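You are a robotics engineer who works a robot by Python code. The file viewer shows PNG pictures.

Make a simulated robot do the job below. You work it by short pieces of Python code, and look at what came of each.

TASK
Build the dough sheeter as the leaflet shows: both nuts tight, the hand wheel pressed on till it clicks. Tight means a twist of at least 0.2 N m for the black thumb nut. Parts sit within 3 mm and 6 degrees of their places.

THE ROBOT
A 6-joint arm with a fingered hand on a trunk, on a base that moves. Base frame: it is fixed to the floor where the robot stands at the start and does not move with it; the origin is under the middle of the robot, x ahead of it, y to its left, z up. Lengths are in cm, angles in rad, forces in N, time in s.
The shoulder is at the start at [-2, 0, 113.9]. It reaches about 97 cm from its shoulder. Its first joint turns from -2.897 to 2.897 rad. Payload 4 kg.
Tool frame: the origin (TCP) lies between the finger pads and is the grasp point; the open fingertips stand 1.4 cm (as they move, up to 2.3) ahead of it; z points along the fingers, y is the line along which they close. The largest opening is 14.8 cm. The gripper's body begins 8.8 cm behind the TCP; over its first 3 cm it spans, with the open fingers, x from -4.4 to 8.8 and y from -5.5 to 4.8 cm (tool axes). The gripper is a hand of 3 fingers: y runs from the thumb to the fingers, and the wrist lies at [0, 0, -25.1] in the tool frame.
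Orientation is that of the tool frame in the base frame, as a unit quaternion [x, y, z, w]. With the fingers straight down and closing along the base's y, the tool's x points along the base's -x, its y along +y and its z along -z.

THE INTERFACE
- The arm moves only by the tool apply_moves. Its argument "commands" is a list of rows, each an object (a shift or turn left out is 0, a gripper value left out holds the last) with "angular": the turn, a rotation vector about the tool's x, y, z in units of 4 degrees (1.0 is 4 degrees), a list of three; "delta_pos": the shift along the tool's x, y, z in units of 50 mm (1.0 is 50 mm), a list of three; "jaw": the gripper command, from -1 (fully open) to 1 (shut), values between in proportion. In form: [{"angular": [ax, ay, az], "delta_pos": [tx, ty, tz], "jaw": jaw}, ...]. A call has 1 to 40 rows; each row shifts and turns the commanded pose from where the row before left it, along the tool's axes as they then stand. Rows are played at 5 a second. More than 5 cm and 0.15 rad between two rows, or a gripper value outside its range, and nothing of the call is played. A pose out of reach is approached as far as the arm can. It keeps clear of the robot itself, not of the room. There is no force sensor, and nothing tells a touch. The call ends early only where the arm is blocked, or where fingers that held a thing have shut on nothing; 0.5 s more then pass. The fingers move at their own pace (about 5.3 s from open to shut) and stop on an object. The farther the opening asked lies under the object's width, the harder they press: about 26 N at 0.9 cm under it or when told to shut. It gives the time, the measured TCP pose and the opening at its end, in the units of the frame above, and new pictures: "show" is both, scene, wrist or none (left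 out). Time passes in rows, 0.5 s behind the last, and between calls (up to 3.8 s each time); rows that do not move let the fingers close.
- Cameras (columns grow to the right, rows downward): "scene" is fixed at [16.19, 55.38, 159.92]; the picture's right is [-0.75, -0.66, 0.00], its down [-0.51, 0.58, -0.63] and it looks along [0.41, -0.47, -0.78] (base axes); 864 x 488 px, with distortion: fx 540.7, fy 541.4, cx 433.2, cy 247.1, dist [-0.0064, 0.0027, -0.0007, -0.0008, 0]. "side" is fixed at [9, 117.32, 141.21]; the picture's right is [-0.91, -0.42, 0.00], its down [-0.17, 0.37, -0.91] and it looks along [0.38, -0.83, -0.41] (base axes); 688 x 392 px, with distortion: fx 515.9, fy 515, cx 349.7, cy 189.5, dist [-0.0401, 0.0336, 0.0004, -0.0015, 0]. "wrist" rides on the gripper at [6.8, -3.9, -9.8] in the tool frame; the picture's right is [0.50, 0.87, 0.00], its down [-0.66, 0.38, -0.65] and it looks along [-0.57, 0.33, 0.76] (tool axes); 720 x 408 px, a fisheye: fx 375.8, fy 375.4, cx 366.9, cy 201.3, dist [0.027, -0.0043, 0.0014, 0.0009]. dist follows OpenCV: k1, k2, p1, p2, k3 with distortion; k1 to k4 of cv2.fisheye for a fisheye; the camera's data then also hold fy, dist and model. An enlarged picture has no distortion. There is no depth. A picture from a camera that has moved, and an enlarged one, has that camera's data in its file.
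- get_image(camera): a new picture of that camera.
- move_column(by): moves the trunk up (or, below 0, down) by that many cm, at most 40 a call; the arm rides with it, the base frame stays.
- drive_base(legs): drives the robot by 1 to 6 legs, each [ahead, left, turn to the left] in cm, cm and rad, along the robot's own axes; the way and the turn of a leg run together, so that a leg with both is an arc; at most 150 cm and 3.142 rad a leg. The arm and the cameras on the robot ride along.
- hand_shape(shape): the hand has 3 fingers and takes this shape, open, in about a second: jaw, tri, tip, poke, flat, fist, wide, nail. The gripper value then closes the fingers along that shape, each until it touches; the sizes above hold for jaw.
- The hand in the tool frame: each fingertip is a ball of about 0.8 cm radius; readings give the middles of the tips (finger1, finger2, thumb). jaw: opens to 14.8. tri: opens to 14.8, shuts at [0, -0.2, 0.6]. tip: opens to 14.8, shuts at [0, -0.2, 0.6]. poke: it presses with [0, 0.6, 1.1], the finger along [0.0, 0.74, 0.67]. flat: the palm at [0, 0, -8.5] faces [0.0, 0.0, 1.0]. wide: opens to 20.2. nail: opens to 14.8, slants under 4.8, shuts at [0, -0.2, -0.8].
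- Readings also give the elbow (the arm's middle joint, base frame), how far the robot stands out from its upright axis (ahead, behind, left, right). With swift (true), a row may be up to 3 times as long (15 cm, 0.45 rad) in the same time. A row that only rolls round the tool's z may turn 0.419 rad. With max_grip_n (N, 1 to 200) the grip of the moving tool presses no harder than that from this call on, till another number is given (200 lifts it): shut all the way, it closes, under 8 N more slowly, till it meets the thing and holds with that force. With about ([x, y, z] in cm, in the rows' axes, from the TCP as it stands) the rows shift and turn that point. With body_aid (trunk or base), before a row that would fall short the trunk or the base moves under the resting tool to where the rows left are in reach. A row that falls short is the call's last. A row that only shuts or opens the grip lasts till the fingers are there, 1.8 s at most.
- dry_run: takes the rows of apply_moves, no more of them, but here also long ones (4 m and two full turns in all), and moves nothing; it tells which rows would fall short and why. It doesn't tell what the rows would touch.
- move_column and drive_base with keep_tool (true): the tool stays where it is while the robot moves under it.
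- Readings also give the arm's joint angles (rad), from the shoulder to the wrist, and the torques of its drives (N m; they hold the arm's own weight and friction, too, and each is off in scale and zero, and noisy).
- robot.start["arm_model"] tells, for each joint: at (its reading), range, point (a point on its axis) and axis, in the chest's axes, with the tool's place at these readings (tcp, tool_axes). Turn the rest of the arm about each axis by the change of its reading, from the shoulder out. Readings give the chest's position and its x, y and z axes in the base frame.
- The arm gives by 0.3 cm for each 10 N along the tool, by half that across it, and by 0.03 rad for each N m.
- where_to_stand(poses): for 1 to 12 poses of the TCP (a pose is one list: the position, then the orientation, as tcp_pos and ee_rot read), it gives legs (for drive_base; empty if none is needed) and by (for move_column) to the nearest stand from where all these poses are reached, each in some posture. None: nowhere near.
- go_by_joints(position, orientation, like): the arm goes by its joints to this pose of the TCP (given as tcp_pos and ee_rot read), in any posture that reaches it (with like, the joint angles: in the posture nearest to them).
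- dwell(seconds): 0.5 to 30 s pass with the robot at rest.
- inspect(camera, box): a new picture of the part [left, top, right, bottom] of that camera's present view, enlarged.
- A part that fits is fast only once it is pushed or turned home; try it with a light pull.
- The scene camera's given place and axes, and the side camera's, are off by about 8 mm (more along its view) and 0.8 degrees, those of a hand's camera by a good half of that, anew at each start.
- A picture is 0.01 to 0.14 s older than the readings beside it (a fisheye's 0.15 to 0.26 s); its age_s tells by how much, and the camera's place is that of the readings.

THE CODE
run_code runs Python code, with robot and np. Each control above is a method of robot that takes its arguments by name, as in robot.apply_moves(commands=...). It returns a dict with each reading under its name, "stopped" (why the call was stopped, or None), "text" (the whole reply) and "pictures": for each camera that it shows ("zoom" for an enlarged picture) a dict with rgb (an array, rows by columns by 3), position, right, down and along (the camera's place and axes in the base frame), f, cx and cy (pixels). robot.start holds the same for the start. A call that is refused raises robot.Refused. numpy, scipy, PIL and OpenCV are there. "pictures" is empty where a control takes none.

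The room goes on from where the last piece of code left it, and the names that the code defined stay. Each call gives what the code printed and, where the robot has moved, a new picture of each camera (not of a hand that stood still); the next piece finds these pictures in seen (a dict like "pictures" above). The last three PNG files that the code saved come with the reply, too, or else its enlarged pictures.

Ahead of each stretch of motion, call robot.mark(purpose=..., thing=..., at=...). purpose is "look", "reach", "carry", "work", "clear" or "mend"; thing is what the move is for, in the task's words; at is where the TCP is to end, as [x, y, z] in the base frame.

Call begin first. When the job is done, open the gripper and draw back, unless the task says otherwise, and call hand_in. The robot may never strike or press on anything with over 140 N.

Request:
begin()

```text
The code runs in /workdir/runs/start0.
clock: 0.0
tcp_pos: [34.22, -5.77, 110.82]
ee_rot: [0.0, 1.0, -0.001, 0.0]
opening: 14.79
shape: jaw
fingertips: [[6.99, 4.08, 0.53], [-7.15, 4.11, 0.65], [-0.06, -8.15, 0.57]]
joint angles: [0.168, -0.075, 0.0, 2.096, 0.023, 1.004, -1.749]
joint torques: [0.53, -8.79, 0.1, -7.77, 0.09, -0.01, 0.04]
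elbow: [3.3, -0.33, 151.06]
trunk travel left (down, up): [-28.7, 3.0]
robot x, y, heading: [-0.1, -0.23, -0.002]
stands out: [42.4, 26.8, 33.6, 26.0]
chest position: [-5.01, -0.04, 114.31]
chest axes: [[0.9931, 0.0, -0.1175], [0.0, 1.0, 0.0], [0.1175, 0.0, 0.9931]]
at 0 s; pictures: scene, wrist, side
```

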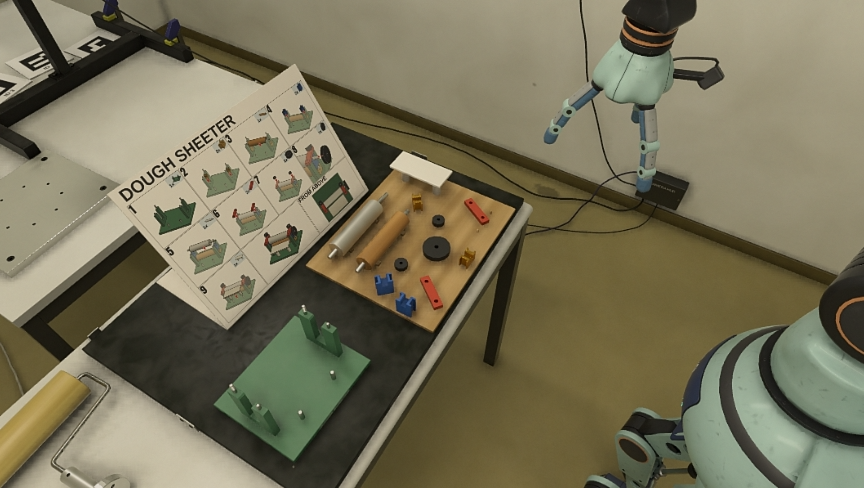

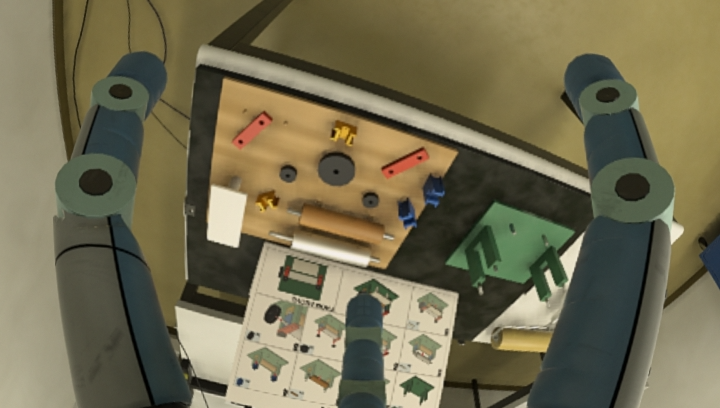

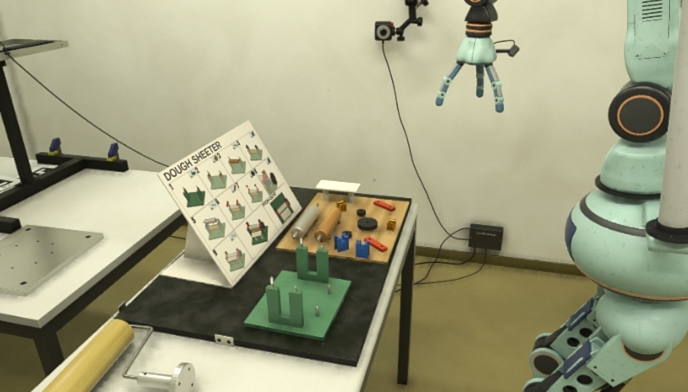

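```python
print(robot.start.keys())
print(robot.start['arm_model'])
from PIL import Image
def zoom(cam, box, name=None):
    r = robot.inspect(camera=cam, box=box)
    p = r['pictures']['zoom']
    if name: Image.fromarray(p['rgb']).save(name)
    return p
p=zoom('scene',[100,55,380,335],'a.png')
print({k:(v if k!='rgb' else v.shape) for k,v in p.items()})
p=zoom('scene',[295,140,535,340],'b.png')
p=zoom('scene',[200,290,380,470],'c.png')
```

```text
dict_keys(['stopped', 'text', 'clock', 'tcp_pos', 'ee_rot', 'opening', 'shape', 'fingertips', 'joint angles', 'joint torques', 'elbow', 'trunk travel left (down, up)', 'robot x, y, heading', 'stands out', 'chest position', 'chest axes', 'pictures', 'arm_model'])
{'at': [0.16668, -0.07487, 0.0, 2.09649, 0.02304, 1.00374, -1.74865], 'range': [[-2.86234, 2.86234], [-1.46608, 2.05949], [0.0, 0.0], [0.03491, 2.56563], [-2.86234, 2.86234], [-2.00713, 2.00713], [-3.00197, 3.00197]], 'point': [[3.0, 0.0, -16.75], [3.0, 0.0, 0.0], [2.17, 0.14, 11.2], [3.98, -0.16, 37.62], [15.43, -2.09, 36.22], [36.29, -5.6, 25.98], [37.11, -5.6, 19.03]], 'axis': [[0.0, 0.0, -1.0], [0.166, 0.9861, 0.0], [0.0, 0.0, 0.0], [0.166, 0.9861, 0.0], [0.8876, -0.1494, -0.4357], [0.1758, 0.9842, 0.0208], [0.1177, -0.0001, -0.993]], 'slides': [False, False, False, False, False, False, False], 'tcp': [39.24, -5.6, 1.09], 'tool_axes': [[-0.993, 0.0001, -0.1177], [0.0001, 1.0, 0.0], [0.1177, -0.0001, -0.993]]}
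{'position': array([ 16.19,  55.38, 159.92]), 'right': array([-0.7516, -0.6596,  0.    ]), 'down': array([-0.5128,  0.5844, -0.6289]), 'along': array([ 0.4148, -0.4727, -0.7775]), 'f': 939.3, 'cx': 766.5, 'cy': 333.3, 'age_s': 0.029, 'rgb': (486, 864, 3)}
at 0 s; pictures: a.png, b.png, c.png
```

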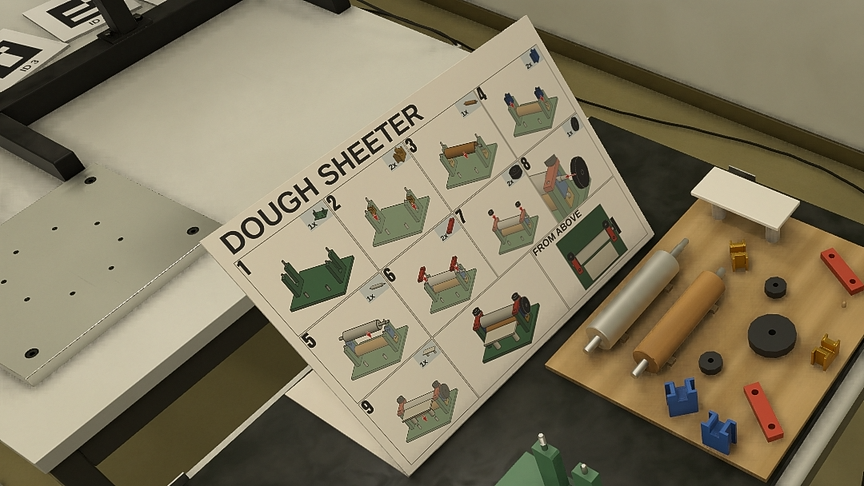

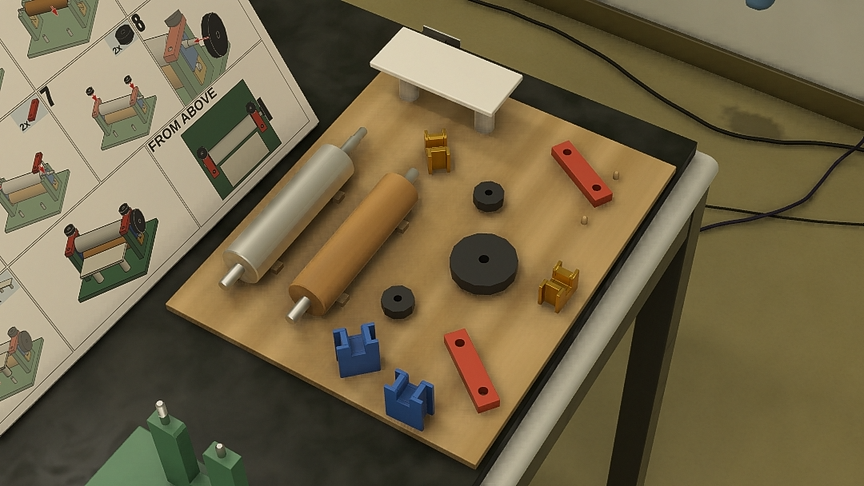

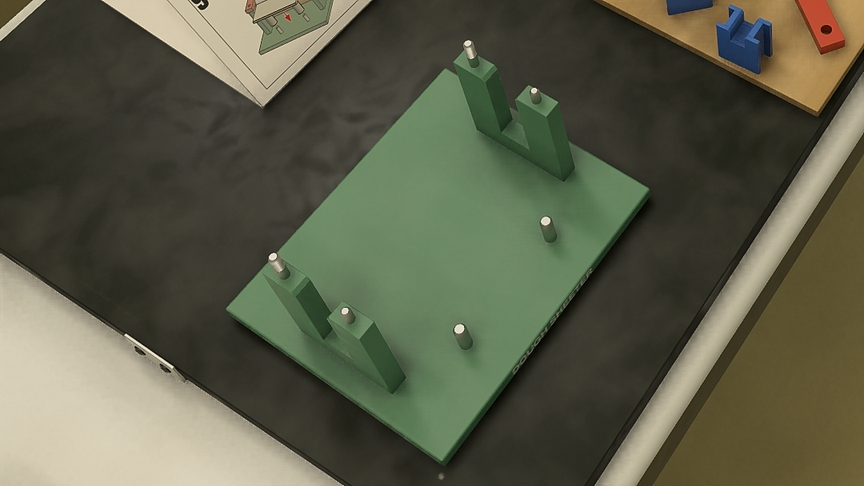

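```python
p=zoom('scene',[125,155,255,235],'a.png')
p=zoom('scene',[215,90,345,170],'b.png')
p=zoom('scene',[160,195,290,280],'c.png')
```

```text
at 0 s; pictures: a.png, b.png, c.png
```

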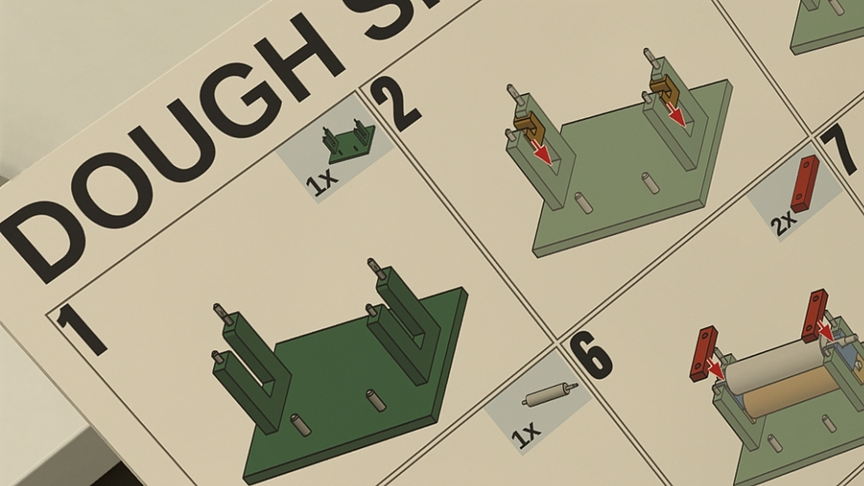

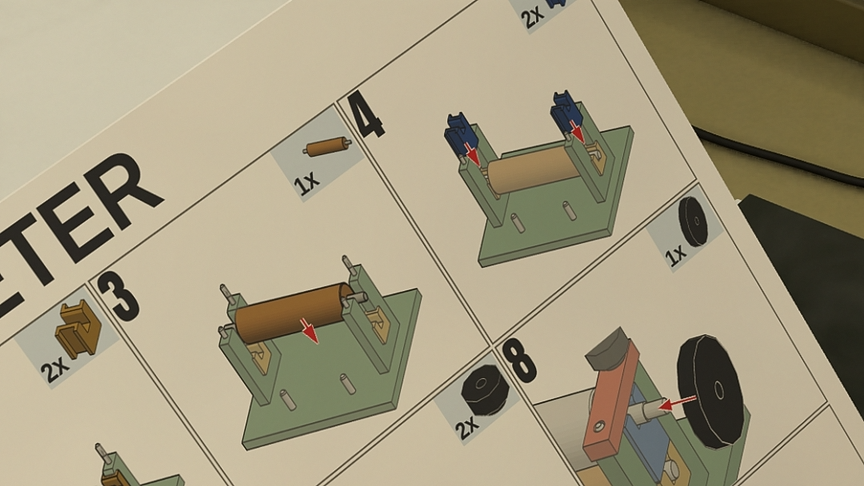

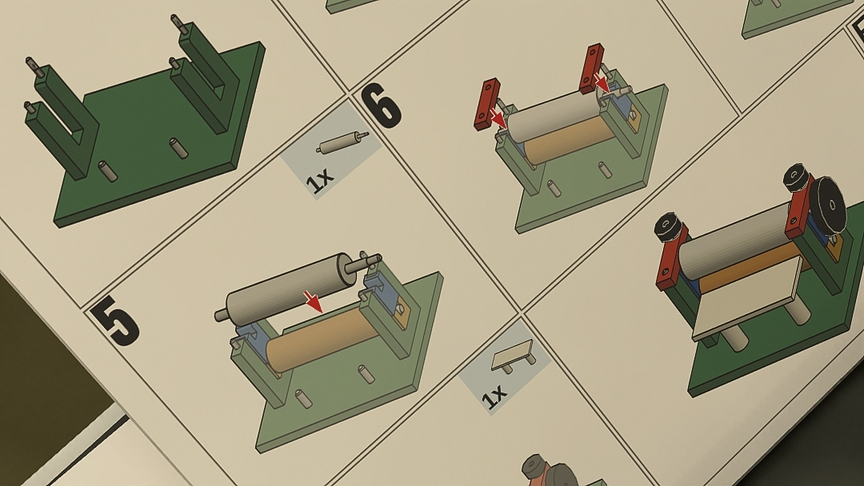

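```python
p=zoom('scene',[250,130,370,205],'a.png')
p=zoom('scene',[250,175,380,265],'b.png')
p=zoom('scene',[180,240,310,320],'c.png')
```

```text
at 0 s; pictures: a.png, b.png, c.png
```

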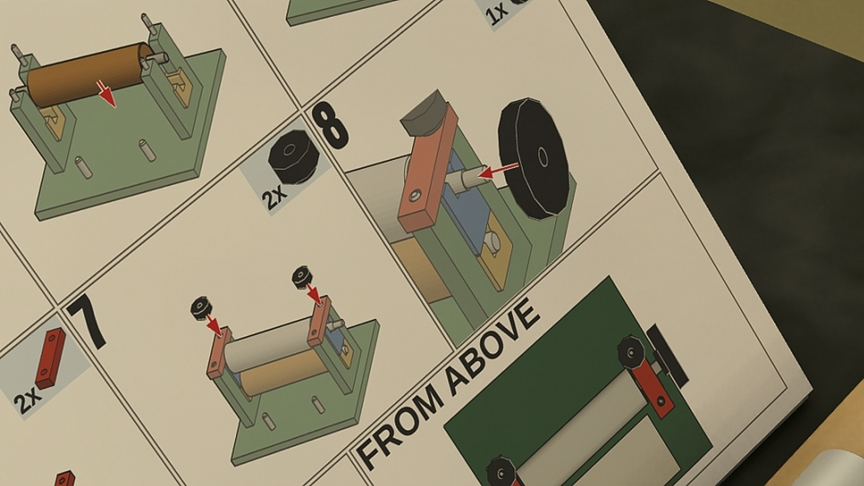

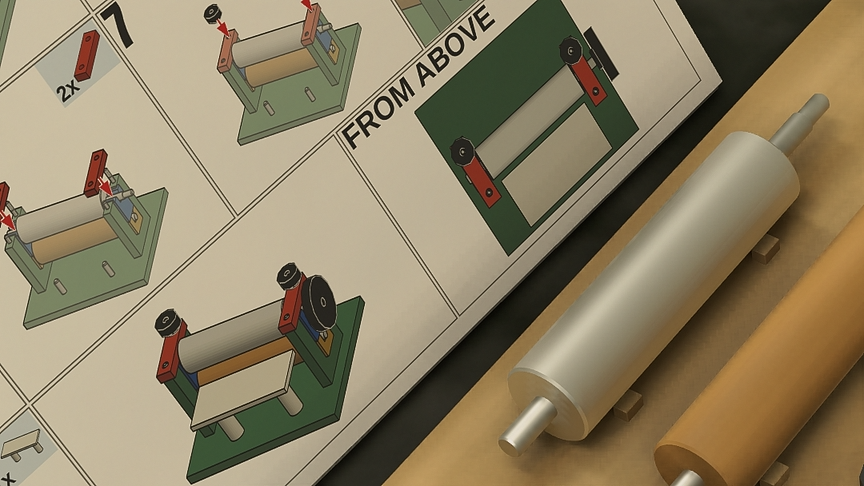

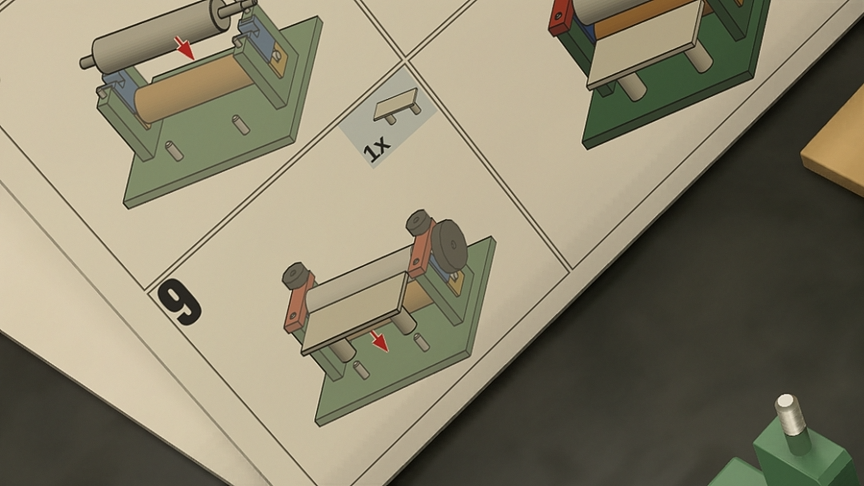

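```python
p=zoom('scene',[360,255,480,325],'a.png')
print(p['f'],p['cx'],p['cy'])
p=zoom('scene',[395,185,505,275],'b.png')
print(p['f'],p['cx'],p['cy'])
p=zoom('scene',[360,145,480,215],'c.png')
print(p['f'],p['cx'],p['cy'])
```

```text
3759.4 523.7 -55.2
2925.5 340.8 335.5
3759.4 523.4 709.0
at 0 s; pictures: a.png, b.png, c.png
```

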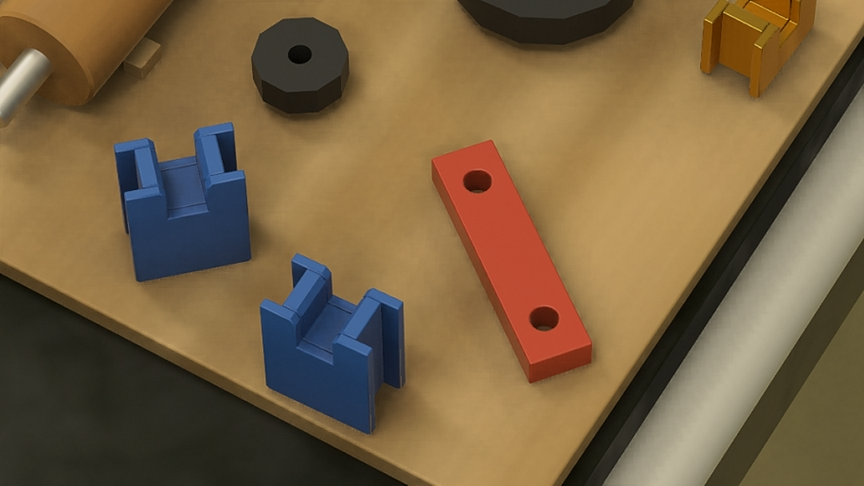

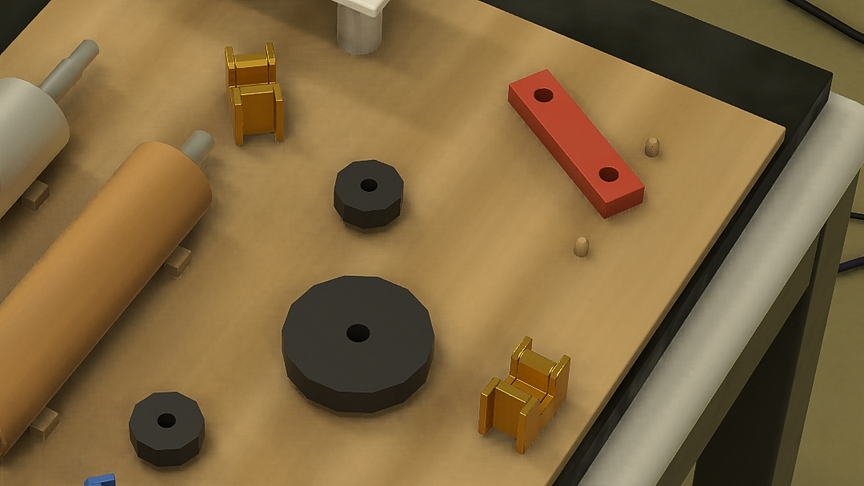

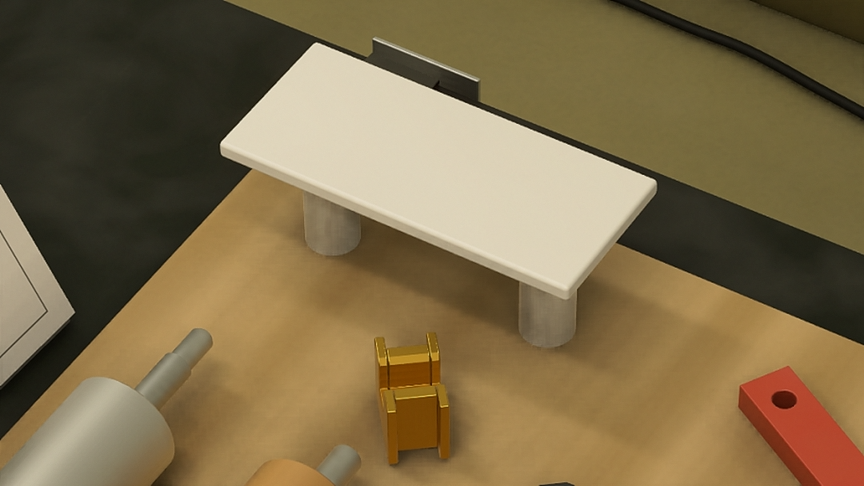

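```python
p=zoom('side',[235,235,365,345],'a.png')
print(p['f'],p['cx'],p['cy'])
p=zoom('side',[310,195,410,265],'b.png')
print(p['f'],p['cx'],p['cy'])
p=zoom('side',[275,175,385,245],'c.png')
print(p['f'],p['cx'],p['cy'])
```

```text
1810.6 518.8 -160.2
2853.3 286.6 -30.5
2856.7 453.2 80.5
at 0 s; pictures: a.png, b.png, c.png
```

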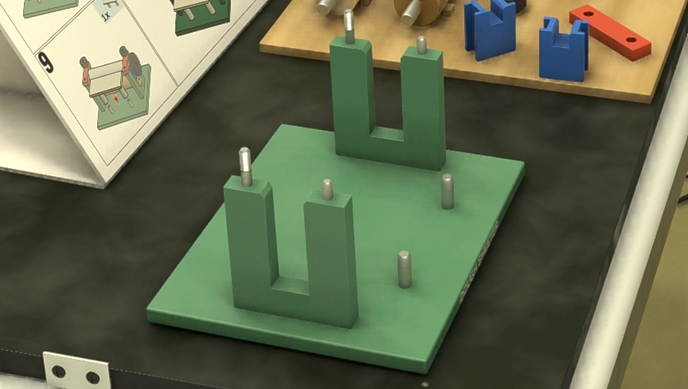

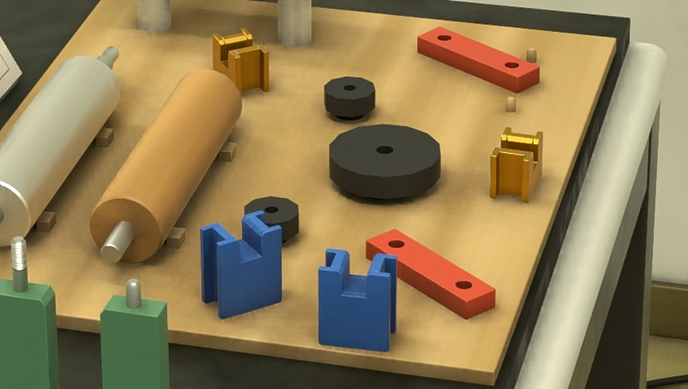

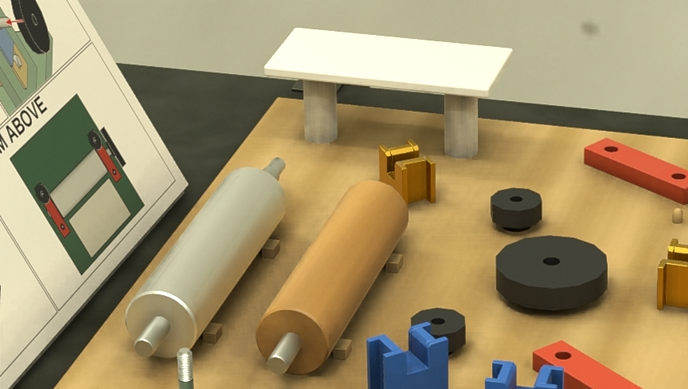

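```python
p=zoom('wrist',[200,70,460,270],'a.png')
print({k:(v if k!='rgb' else v.shape) for k,v in p.items()})
p=zoom('wrist',[440,190,590,310],'b.png')
print({k:(v if k!='rgb' else v.shape) for k,v in p.items()})
p=zoom('wrist',[230,240,460,408],'c.png')
print({k:(v if k!='rgb' else v.shape) for k,v in p.items()})
```

```text
{'position': array([ 27.24,  -9.55, 120.48]), 'right': array([-5.007e-01,  8.656e-01, -7.000e-04]), 'down': array([0.6542, 0.379 , 0.6545]), 'along': array([ 0.5668,  0.3273, -0.756 ]), 'f': 952.4, 'cx': 469.7, 'cy': 451.2, 'age_s': 0.2, 'rgb': (720, 720, 3)}
{'position': array([ 27.24,  -9.55, 120.48]), 'right': array([-5.007e-01,  8.656e-01, -7.000e-04]), 'down': array([0.6542, 0.379 , 0.6545]), 'along': array([ 0.5668,  0.3273, -0.756 ]), 'f': 1466.4, 'cx': -289.0, 'cy': 138.8, 'age_s': 0.2, 'rgb': (720, 720, 3)}
{'position': array([ 27.24,  -9.55, 120.48]), 'right': array([-5.007e-01,  8.656e-01, -7.000e-04]), 'down': array([0.6542, 0.379 , 0.6545]), 'along': array([ 0.5668,  0.3273, -0.756 ]), 'f': 1025.8, 'cx': 433.0, 'cy': -20.5, 'age_s': 0.2, 'rgb': (720, 720, 3)}
at 0 s; pictures: a.png, b.png, c.png
```

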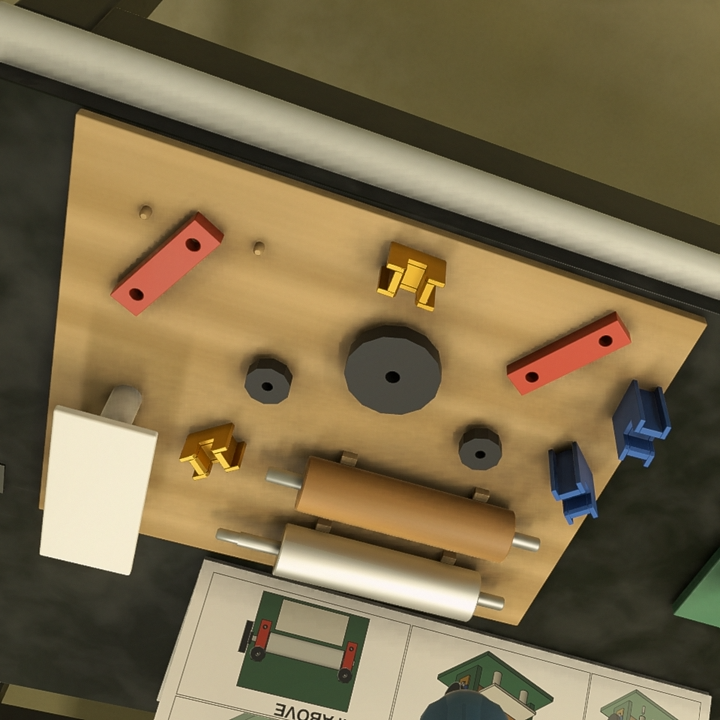

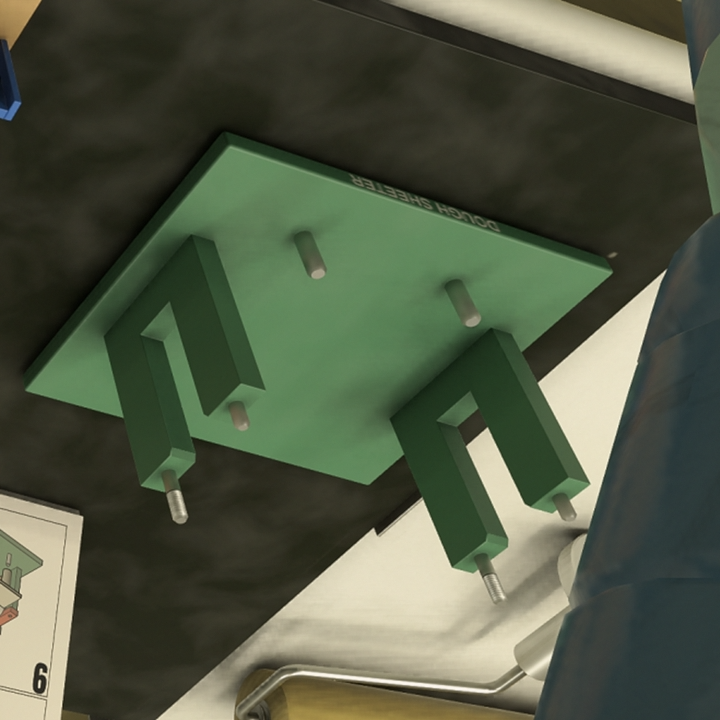

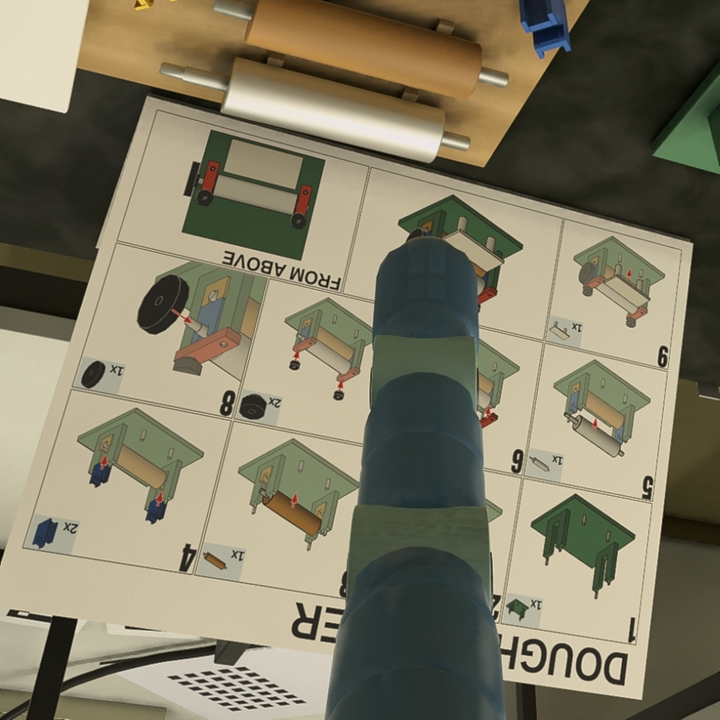

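```python
import cv2, pickle, time
from scipy.spatial.transform import Rotation as Rot
from scipy.optimize import least_squares
np.set_printoptions(precision=3, suppress=True, linewidth=160)
print({c:{k:(v if k!='rgb' else v.shape) for k,v in p.items()} for c,p in robot.start['pictures'].items()})
def mosaic(cam, box, F, step, size):
    # returns virtual pinhole picture
    tiles=[]
    xs=np.arange(box[0],box[2],step[0]); ys=np.arange(box[1],box[3],step[1])
    W,H={'scene':(864,488),'side':(688,392),'wrist':(720,408)}[cam]
    for x in xs:
        for y in ys:
            x0=min(x,W-size[0]); y0=min(y,H-size[1])
            tiles.append(zoom(cam,[int(x0),int(y0),int(x0+size[0]),int(y0+size[1])]))
    lo=np.min([[(-t['cx'])/t['f'],(-t['cy'])/t['f']] for t in tiles],0)
    hi=np.max([[(t['rgb'].shape[1]-t['cx'])/t['f'],(t['rgb'].shape[0]-t['cy'])/t['f']] for t in tiles],0)
    cx,cy=np.round(-lo*F); w,h=np.ceil((hi-lo)*F).astype(int)
    acc=np.zeros((h,w,3),np.float32); wt=np.zeros((h,w),np.float32)
    for t in tiles:
        s=F/t['f']; M=np.array([[s,0,cx-s*t['cx']],[0,s,cy-s*t['cy']]])
        hh,ww=t['rgb'].shape[:2]
        m=np.outer(np.minimum(np.minimum(np.arange(hh),hh-1-np.arange(hh))/30.,1),np.minimum(np.minimum(np.arange(ww),ww-1-np.arange(ww))/30.,1)).astype(np.float32)
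        mw=cv2.warpAffine(m,M,(w,h),flags=cv2.INTER_LINEAR)
        acc+=cv2.warpAffine(t['rgb'].astype(np.float32),M,(w,h),flags=cv2.INTER_CUBIC,borderMode=cv2.BORDER_REPLICATE)*mw[...,None]; wt+=mw
    out=dict(tiles[0]); out.update(rgb=np.clip(acc/np.maximum(wt,1e-6)[...,None],0,255).astype(np.uint8),f=F,cx=cx,cy=cy)
    return out
t0=time.time()
MS0=mosaic('scene',[100,55,530,470],3300,(120,66),(140,79))
print(MS0['rgb'].shape,MS0['cx'],MS0['cy'],time.time()-t0)
def raw2mos(M,uv,cam='scene'):
    K={'scene':(540.7,541.4,433.2,247.1,[-0.0064, 0.0027, -0.0007, -0.0008, 0]),'side':(515.9,515,349.7,189.5,[-0.0401, 0.0336, 0.0004, -0.0015, 0])}[cam]
    n=cv2.undistortPoints(np.array(uv,float).reshape(-1,1,2),np.array([[K[0],0,K[2]],[0,K[1],K[3]],[0,0,1]]),np.array(K[4])).reshape(-1,2)
    return n*M['f']+[M['cx'],M['cy']]
src=raw2mos(MS0,[[108,197],[296,64],[369,191],[228,330]]).astype(np.float32)
Hh=cv2.getPerspectiveTransform(src,np.float32([[0,0],[2000,0],[2000,1500],[0,1500]]))
leaf=cv2.warpPerspective(MS0['rgb'],Hh,(2000,1500),flags=cv2.INTER_CUBIC)
Image.fromarray(leaf[150:1100,:1020]).save('a.png');Image.fromarray(leaf[150:1100,980:]).save('b.png');Image.fromarray(leaf[1000:,:]).save('c.png')
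```

```text
{'scene': {'position': array([ 16.19,  55.38, 159.92]), 'right': array([-0.752, -0.66 ,  0.   ]), 'down': array([-0.513,  0.584, -0.629]), 'along': array([ 0.415, -0.473, -0.777]), 'f': 540.7, 'cx': 433.2, 'cy': 247.1, 'fy': 541.4, 'dist': array([-0.006,  0.003, -0.001, -0.001,  0.   ]), 'model': 'radial', 'age_s': 0.029, 'rgb': (488, 864, 3)}, 'wrist': {'position': array([ 27.24,  -9.55, 120.48]), 'right': array([-0.501,  0.866, -0.001]), 'down': array([0.654, 0.379, 0.654]), 'along': array([ 0.567,  0.327, -0.756]), 'f': 375.8, 'cx': 366.9, 'cy': 201.3, 'fy': 375.4, 'dist': array([ 0.027, -0.004,  0.001,  0.001]), 'model': 'fisheye', 'age_s': 0.2, 'rgb': (408, 720, 3)}, 'side': {'position': array([  9.  , 117.32, 141.21]), 'right': array([-0.909, -0.416,  0.   ]), 'down': array([-0.171,  0.374, -0.911]), 'along': array([ 0.38 , -0.829, -0.411]), 'f': 515.9, 'cx': 349.7, 'cy': 189.5, 'fy': 515.0, 'dist': array([-0.04 ,  0.034,  0.   , -0.002,  0.   ]), 'model': 'radial', 'age_s': 0.046, 'rgb': (392, 688, 3)}}
(2645, 3063, 3) 2039.0 1172.0 43.11937975883484
at 0 s; pictures: a.png, b.png, c.png
```

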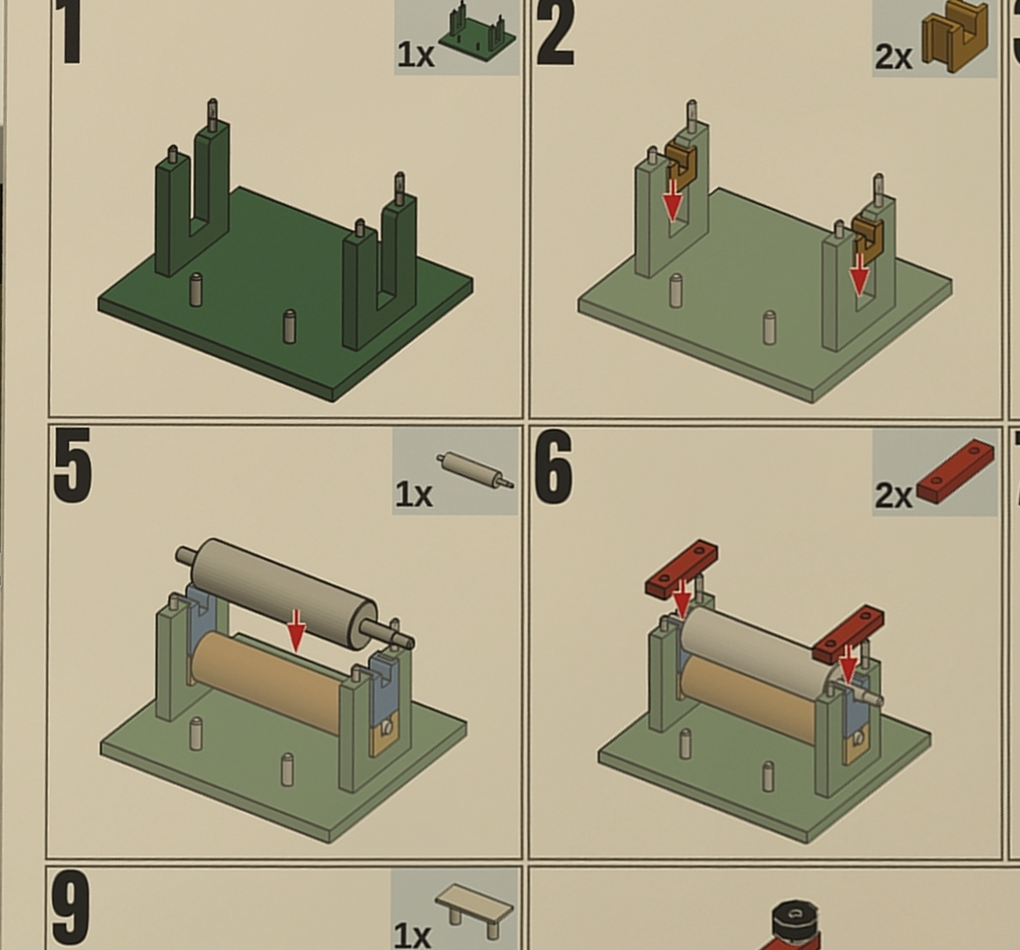

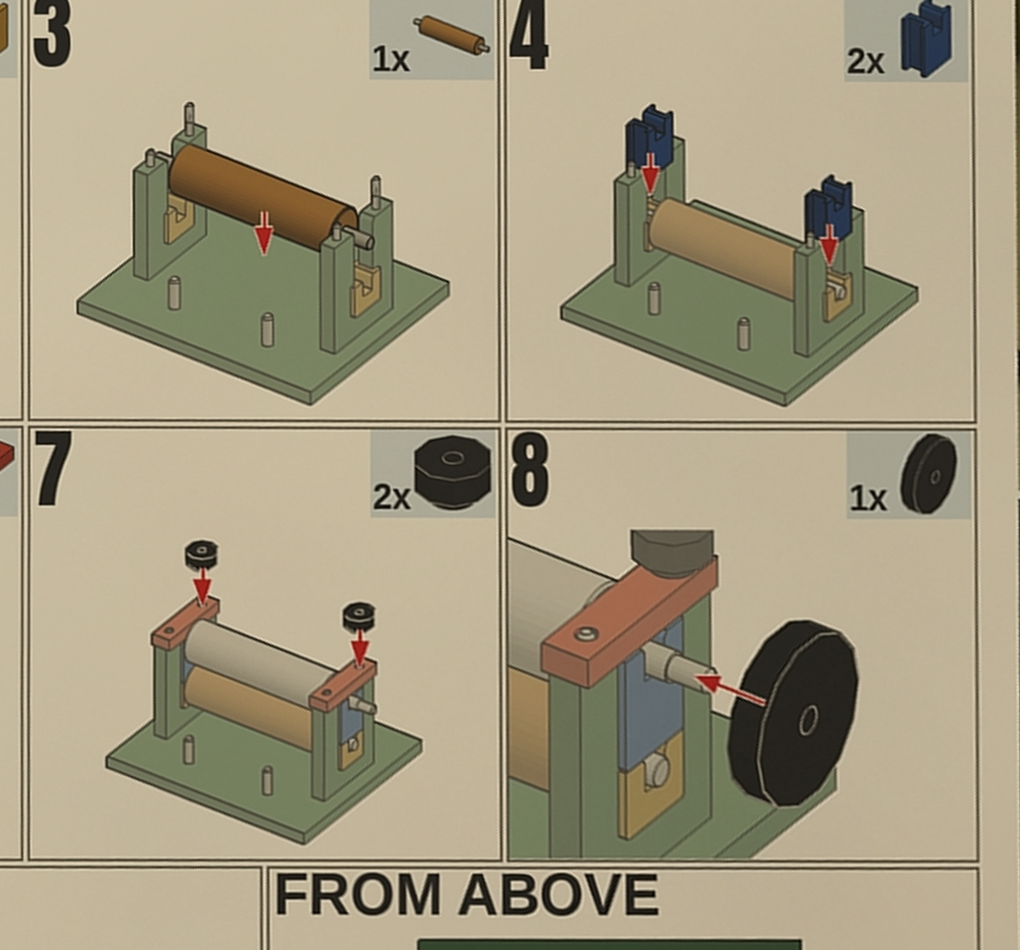

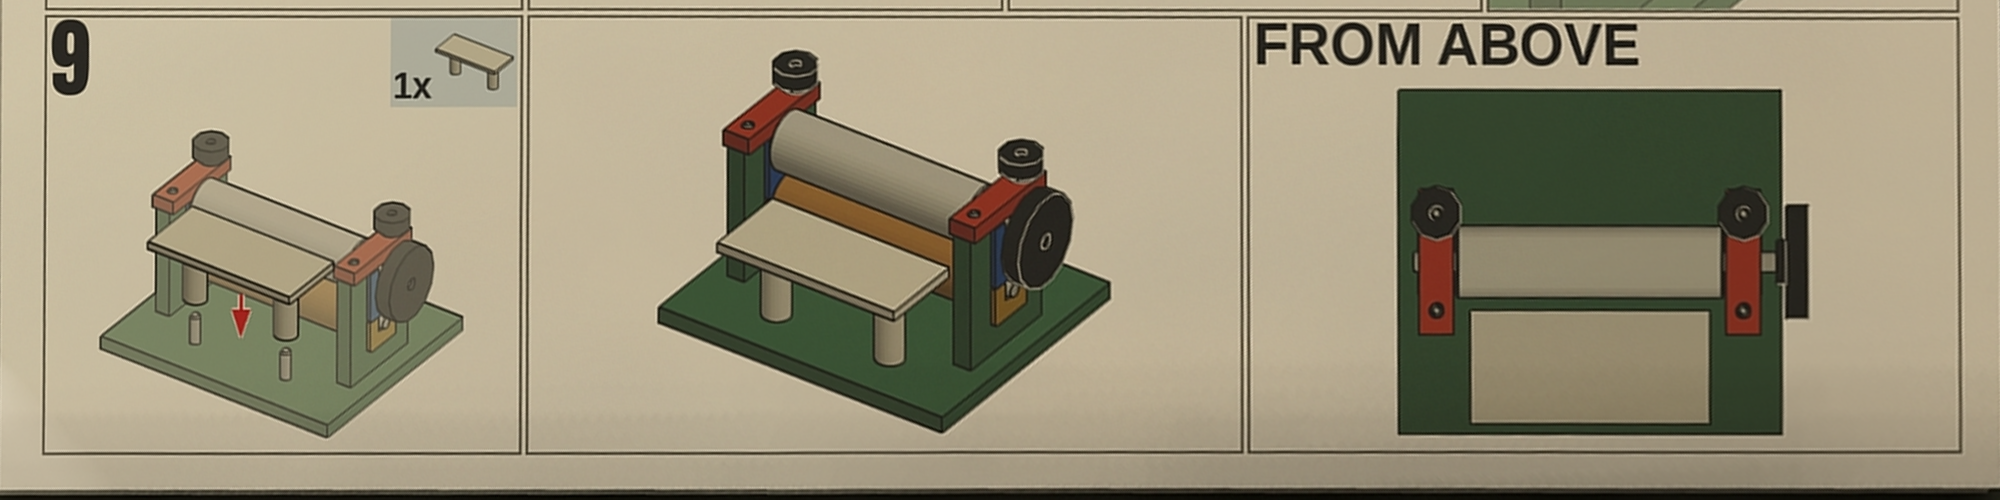

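```python
import os
print(os.cpu_count())
t0=time.time()
MD0=mosaic('side',[230,170,420,345],3100,(95,52),(112,64))
print(MD0['rgb'].shape,MD0['cx'],MD0['cy'],time.time()-t0)
MW0=mosaic('wrist',[195,65,590,310],2200,(85,85),(110,110))
print(MW0['rgb'].shape,MW0['cx'],MW0['cy'],time.time()-t0)
pickle.dump((MS0,MD0,MW0),open('mos0.pkl','wb'))
HS0=zoom('scene',[530,20,730,205],'a.png')
HD0=zoom('side',[420,20,540,125],'b.png')
Image.fromarray(MW0['rgb']).resize((1400,int(1400*MW0['rgb'].shape[0]/MW0['rgb'].shape[1]))).save('c.png')
```

```text
2
(1333, 1266, 3) 729.0 117.0 6.705456495285034
(2273, 3225, 3) 1132.0 1105.0 31.388476610183716
at 0 s; pictures: a.png, b.png, c.png
```

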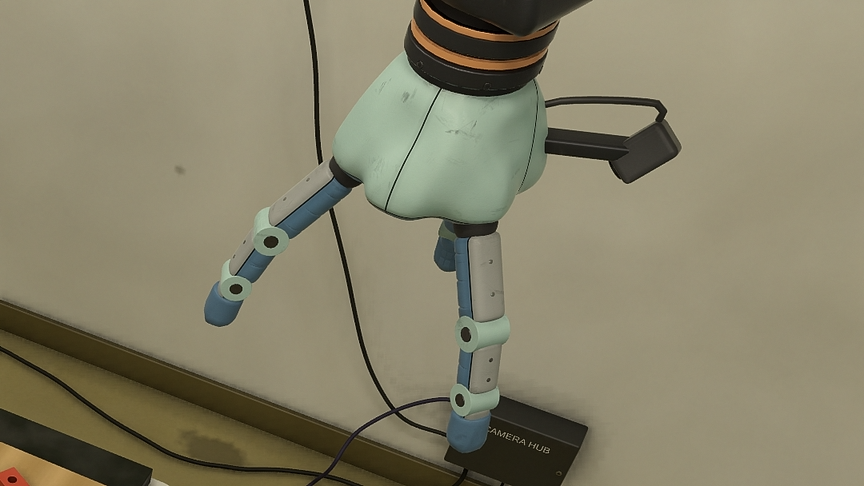

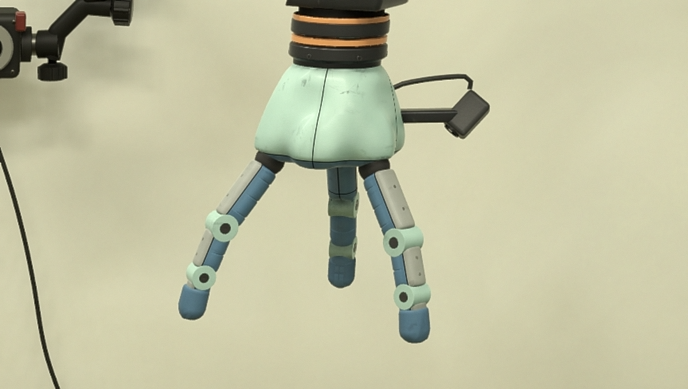

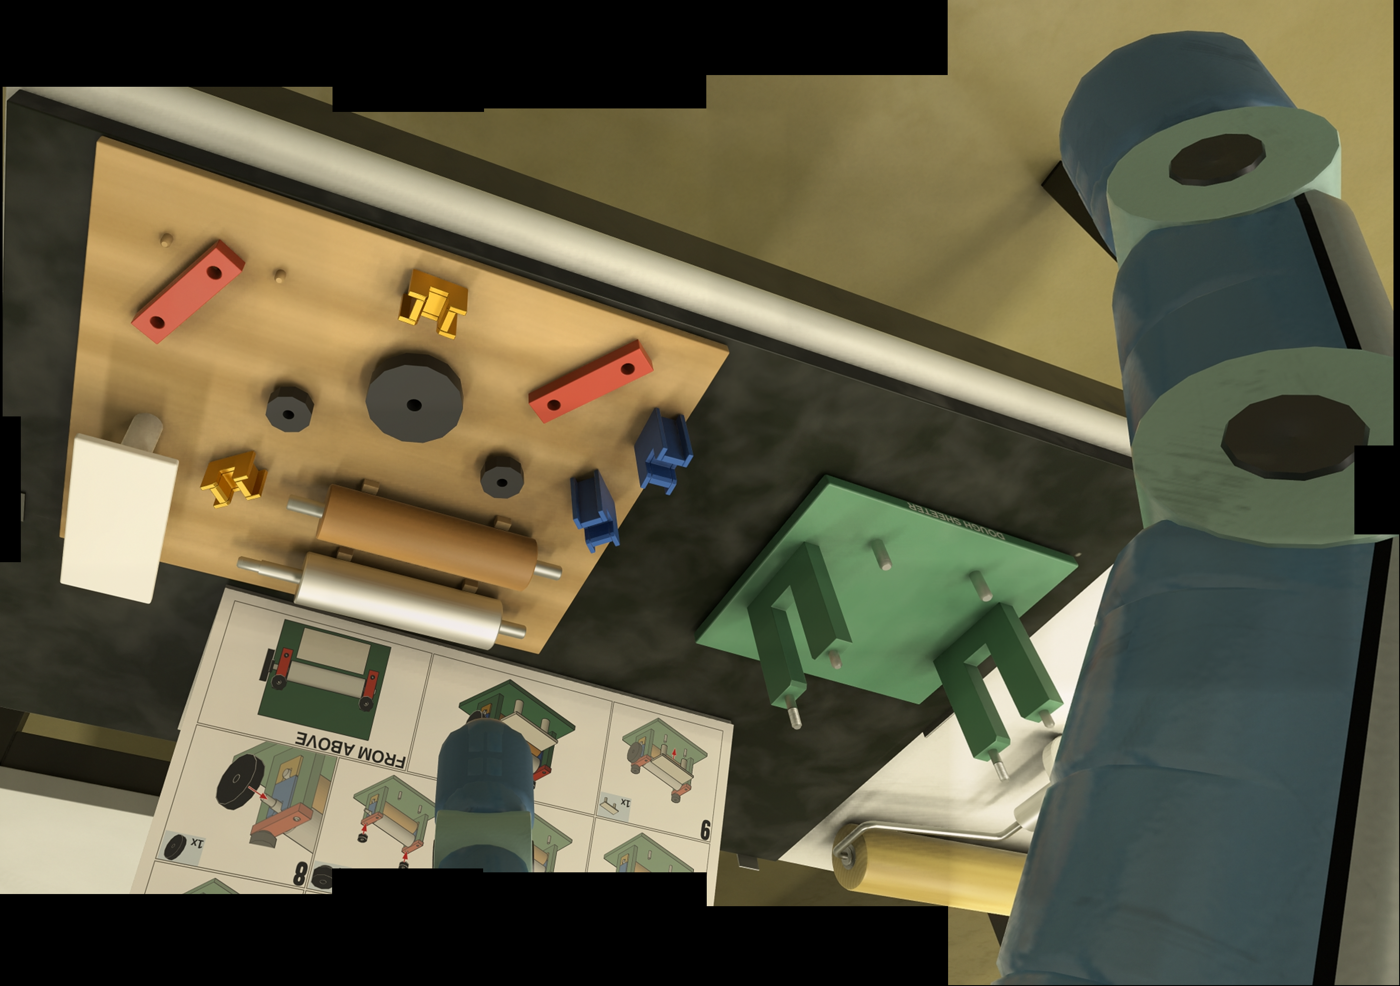

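```python
pc=zoom('scene',[200,290,380,470]); print(pc['f'],pc['cx'],pc['cy'])
def camR(p):
    R=np.array([p['right'],p['down'],p['along']]).T
    U,_,Vt=np.linalg.svd(R); return U@Vt
NOM={c:(camR(robot.start['pictures'][c]),np.array(robot.start['pictures'][c]['position'],float)) for c in ['scene','side','wrist']}
obs=[]
def add(cam,K,d):
    for n,uv in d.items(): obs.append((cam,n,(np.array(uv,float)-K[1:])/K[0]))
add('scene',(3759.4,523.7,-55.2),dict(c1f=(477,181),c1n=(544,318),n1=(299.5,54)))
add('scene',(2925.5,340.8,335.5),dict(c2f=(543,95),c2n=(608.5,174),n2=(369,185),w=(358,333)))
add('side',(2853.3,286.6,-30.5),dict(c2f=(444,38),c2n=(512,65),n2=(349.5,88),w=(385,150),n1=(271,210),c1f=(396,244),c1n=(464,285)))
add('wrist',(952.4,469.7,451.2),dict(c2f=(136.5,294),c2n=(193,245),n2=(267,386),w=(392.5,377),n1=(480,454),c1f=(531.5,377),c1n=(605.5,341)))
nm=['bFR','bNR','bNL','bFL','sR','pR','tR','tL','pL','sL']
add('scene',(pc['f'],pc['cx'],pc['cy']),dict(zip(nm,[(447,68),(649,187),(444,459),(226,308),(467,44),(535,90),(546,220),(460,328),(346,310),(272,257)])))
add('side',(1810.6,518.8,-160.2),dict(zip(nm,[(281,124),(524,161),(427,360),(147,309),(348,11),(421,37),(447,175),(404,252),(327,180),(244,149)])))
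add('wrist',(1466.4,-289.0,138.8),dict(zip(nm,[(25,390),(229,140),(612,272),(369,484),(180,519),(241,426),(319,273),(473,321),(570,516),(499,598)])))
add('scene',(HS0['f'],HS0['cx'],HS0['cy']),dict(f2=(219,309),f1=(467,434),th=(448,257)))
add('side',(HD0['f'],HD0['cx'],HD0['cy']),dict(f2=(192,306),f1=(414,329),th=(341,275)))
R0=Rot.from_quat(robot.start['ee_rot']).as_matrix(); P0=np.array(robot.start['tcp_pos'])
print(robot.start['ee_rot'],robot.start['tcp_pos'])
fixed={n:P0+R0@np.array(t) for n,t in zip(['f1','f2','th'],robot.start['fingertips'])}
names=sorted({o[1] for o in obs}-set(fixed))
def tri_rays(rays):
    A=np.zeros((3,3));b=np.zeros(3)
    for o,d in rays:
        d=d/np.linalg.norm(d);M=np.eye(3)-np.outer(d,d);A+=M;b+=M@o
    return np.linalg.solve(A,b)
X0=np.array([tri_rays([(NOM[c][1],NOM[c][0]@np.r_[uv,1]) for c,n,uv in obs if n==k]) for k in names])
cams=['scene','side','wrist']
def res(x):
    C={c:(Rot.from_rotvec(x[6*i:6*i+3]).as_matrix()@NOM[c][0],NOM[c][1]+x[6*i+3:6*i+6]) for i,c in enumerate(cams)}
    X=dict(zip(names,x[18:].reshape(-1,3)));X.update(fixed)
    r=[]
    for c,n,uv in obs:
        q=C[c][0].T@(X[n]-C[c][1]); r+=list((q[:2]/q[2]-uv)/(0.0015 if n in fixed else 0.0005))
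    for i,c in enumerate(cams):
        s=0.55 if c=='wrist' else 1
        r+=list(x[6*i:6*i+3]/(0.009*s))+list(x[6*i+3:6*i+6]/(0.6*s))
    for g in [['c1f','c1n','c2f','c2n'],['bFR','bNR','bNL','bFL'],['n1','n2'],['sR','sL'],['pR','pL'],['tR','tL']]:
        z=np.array([X[k][2] for k in g]); r+=list((z-z.mean())/0.01)
    return np.array(r)
s=least_squares(res,np.r_[np.zeros(18),X0.ravel()])
print(s.x[:18].reshape(3,6)); print(np.sqrt(np.mean(s.fun[:2*len(obs)]**2)))
X=dict(zip(names,s.x[18:].reshape(-1,3)))
for k in names: print(k,X[k],X0[names.index(k)])
print(s.fun[2*len(obs)-12:2*len(obs)])
CAL0=s.x[:18].copy()
```

```text
1458.1 818.5 -115.6
[0.0, 1.0, -0.001, 0.0] [34.22, -5.77, 110.82]
[[-0.004  0.01  -0.011 -0.657 -0.865 -0.251]
 [-0.002 -0.007  0.004  0.803  0.047  0.248]
 [-0.007 -0.005  0.003  0.184  0.084 -0.085]]
0.7667624763345763
bFL [64.616 50.563 75.055] [64.496 51.415 75.218]
bFR [67.685 30.896 75.054] [67.719 31.714 74.962]
bNL [47.989 47.857 75.061] [47.855 48.751 75.26 ]
bNR [50.999 28.219 75.051] [51.064 29.075 74.919]
c1f [54.346  9.881 75.722] [54.468 10.575 75.369]
c1n [50.095 12.095 75.723] [50.173 12.807 75.41 ]
c2f [ 60.603 -11.674  75.723] [ 60.866 -11.216  75.209]
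c2n [ 56.151 -10.026  75.724] [56.345 -9.551 75.248]
n1 [60.651 10.128 76.183] [60.798 10.816 75.871]
n2 [62.457 -3.204 76.184] [62.67  -2.651 75.769]
pL [54.274 46.901 84.434] [54.189 47.774 84.584]
pR [56.784 31.087 84.433] [56.802 31.918 84.371]
sL [59.07  47.679 85.529] [58.978 48.529 85.684]
sR [61.563 31.928 85.537] [61.546 32.728 85.555]
tL [52.094 42.542 77.35 ] [52.028 43.43  77.433]
tR [53.323 34.656 77.351] [53.305 35.518 77.345]
w [57.977  2.722 76.426] [58.143  3.334 76.033]
[ 0.933  0.984 -1.612 -0.757  0.839 -0.275  0.347  0.376 -0.428 -0.433 -0.04   0.028]
at 0 s; pictures: 073_zoom.png
```

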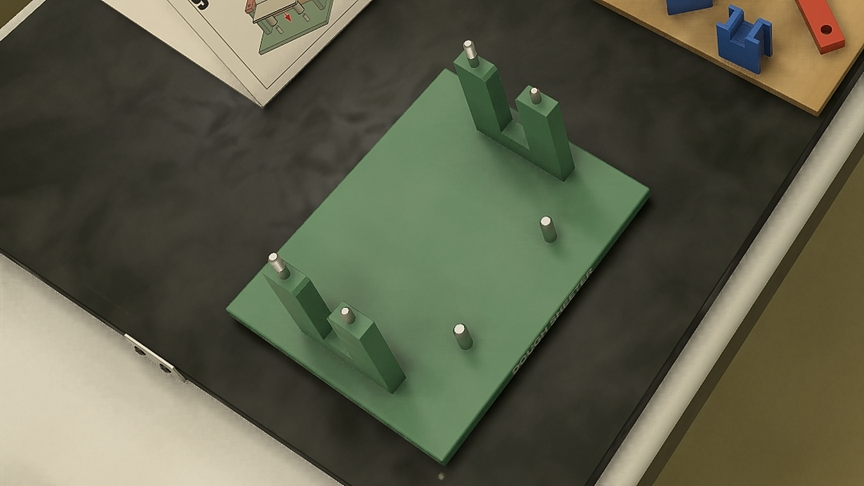

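```python
CAM={c:(Rot.from_rotvec(CAL0[6*i:6*i+3]).as_matrix()@NOM[c][0],NOM[c][1]+CAL0[6*i+3:6*i+6]) for i,c in enumerate(cams)}
MS0['cam']='scene';MD0['cam']='side';MW0['cam']='wrist'
# wrist correction in camera frame
WC=[NOM['wrist'][0].T@CAM['wrist'][0], NOM['wrist'][0].T@(CAM['wrist'][1]-NOM['wrist'][1])]
def pose(p):
    if 'pose' in p: return p['pose']
    if p['cam']=='wrist':
        R=camR(p); return R@WC[0], np.array(p['position'])+R@WC[1]
    return CAM[p['cam']]
def proj(p,X,ps=None):
    R,t=ps or pose(p); q=(np.atleast_2d(X)-t)@R
    return q[:,:2]/q[:,2:]*p['f']+[p['cx'],p['cy']]
def ray(p,uv):
    R,t=pose(p); return t,R@np.array([(uv[0]-p['cx'])/p['f'],(uv[1]-p['cy'])/p['f'],1])
def onz(p,uv,z):
    o,d=ray(p,uv); return o+d*(z-o[2])/d[2]
def crop(p,X,rad,size=600):
    R,t=pose(p); q=R.T@(np.array(X)-t); c=proj(p,X)[0]
    r=p['f']*rad/q[2]*np.linalg.norm(q)/q[2]; s=size/2/r
    M=np.array([[s,0,size/2-s*c[0]],[0,s,size/2-s*c[1]]])
    o=dict(p); o.update(rgb=cv2.warpAffine(p['rgb'],M,(size,size),flags=cv2.INTER_CUBIC),f=p['f']*s,cx=s*p['cx']+M[0,2],cy=s*p['cy']+M[1,2])
    return o
def save(ims,name):
    ims=[i['rgb'] if isinstance(i,dict) else i for i in ims]
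    h=max(i.shape[0] for i in ims)
    Image.fromarray(np.hstack([np.pad(i,((0,h-i.shape[0]),(0,0),(0,0))) for i in ims])).save(name)
V0=[MS0,MD0,MW0]
def fromraw(uv,z): return onz(MS0,raw2mos(MS0,[uv])[0],z)
cB1=fromraw((467,259),76);cB2=fromraw((417,201),76);cU1=fromraw((385,284),76.7);cU2=fromraw((406,304),76.7)
print(cB1,cB2,cU1,cU2)
save([crop(v,cB1,3) for v in V0],'a.png')
save([crop(v,cU2,3.3) for v in V0],'b.png')
save([crop(v,[59.2,31.5,80.5],6.5) for v in V0],'c.png')
```

```text
[51.675  0.893 76.   ] [69.362 -4.3   76.   ] [59.259 15.992 76.7  ] [53.337 16.678 76.7  ]
at 0 s; pictures: a.png, b.png, c.png
```

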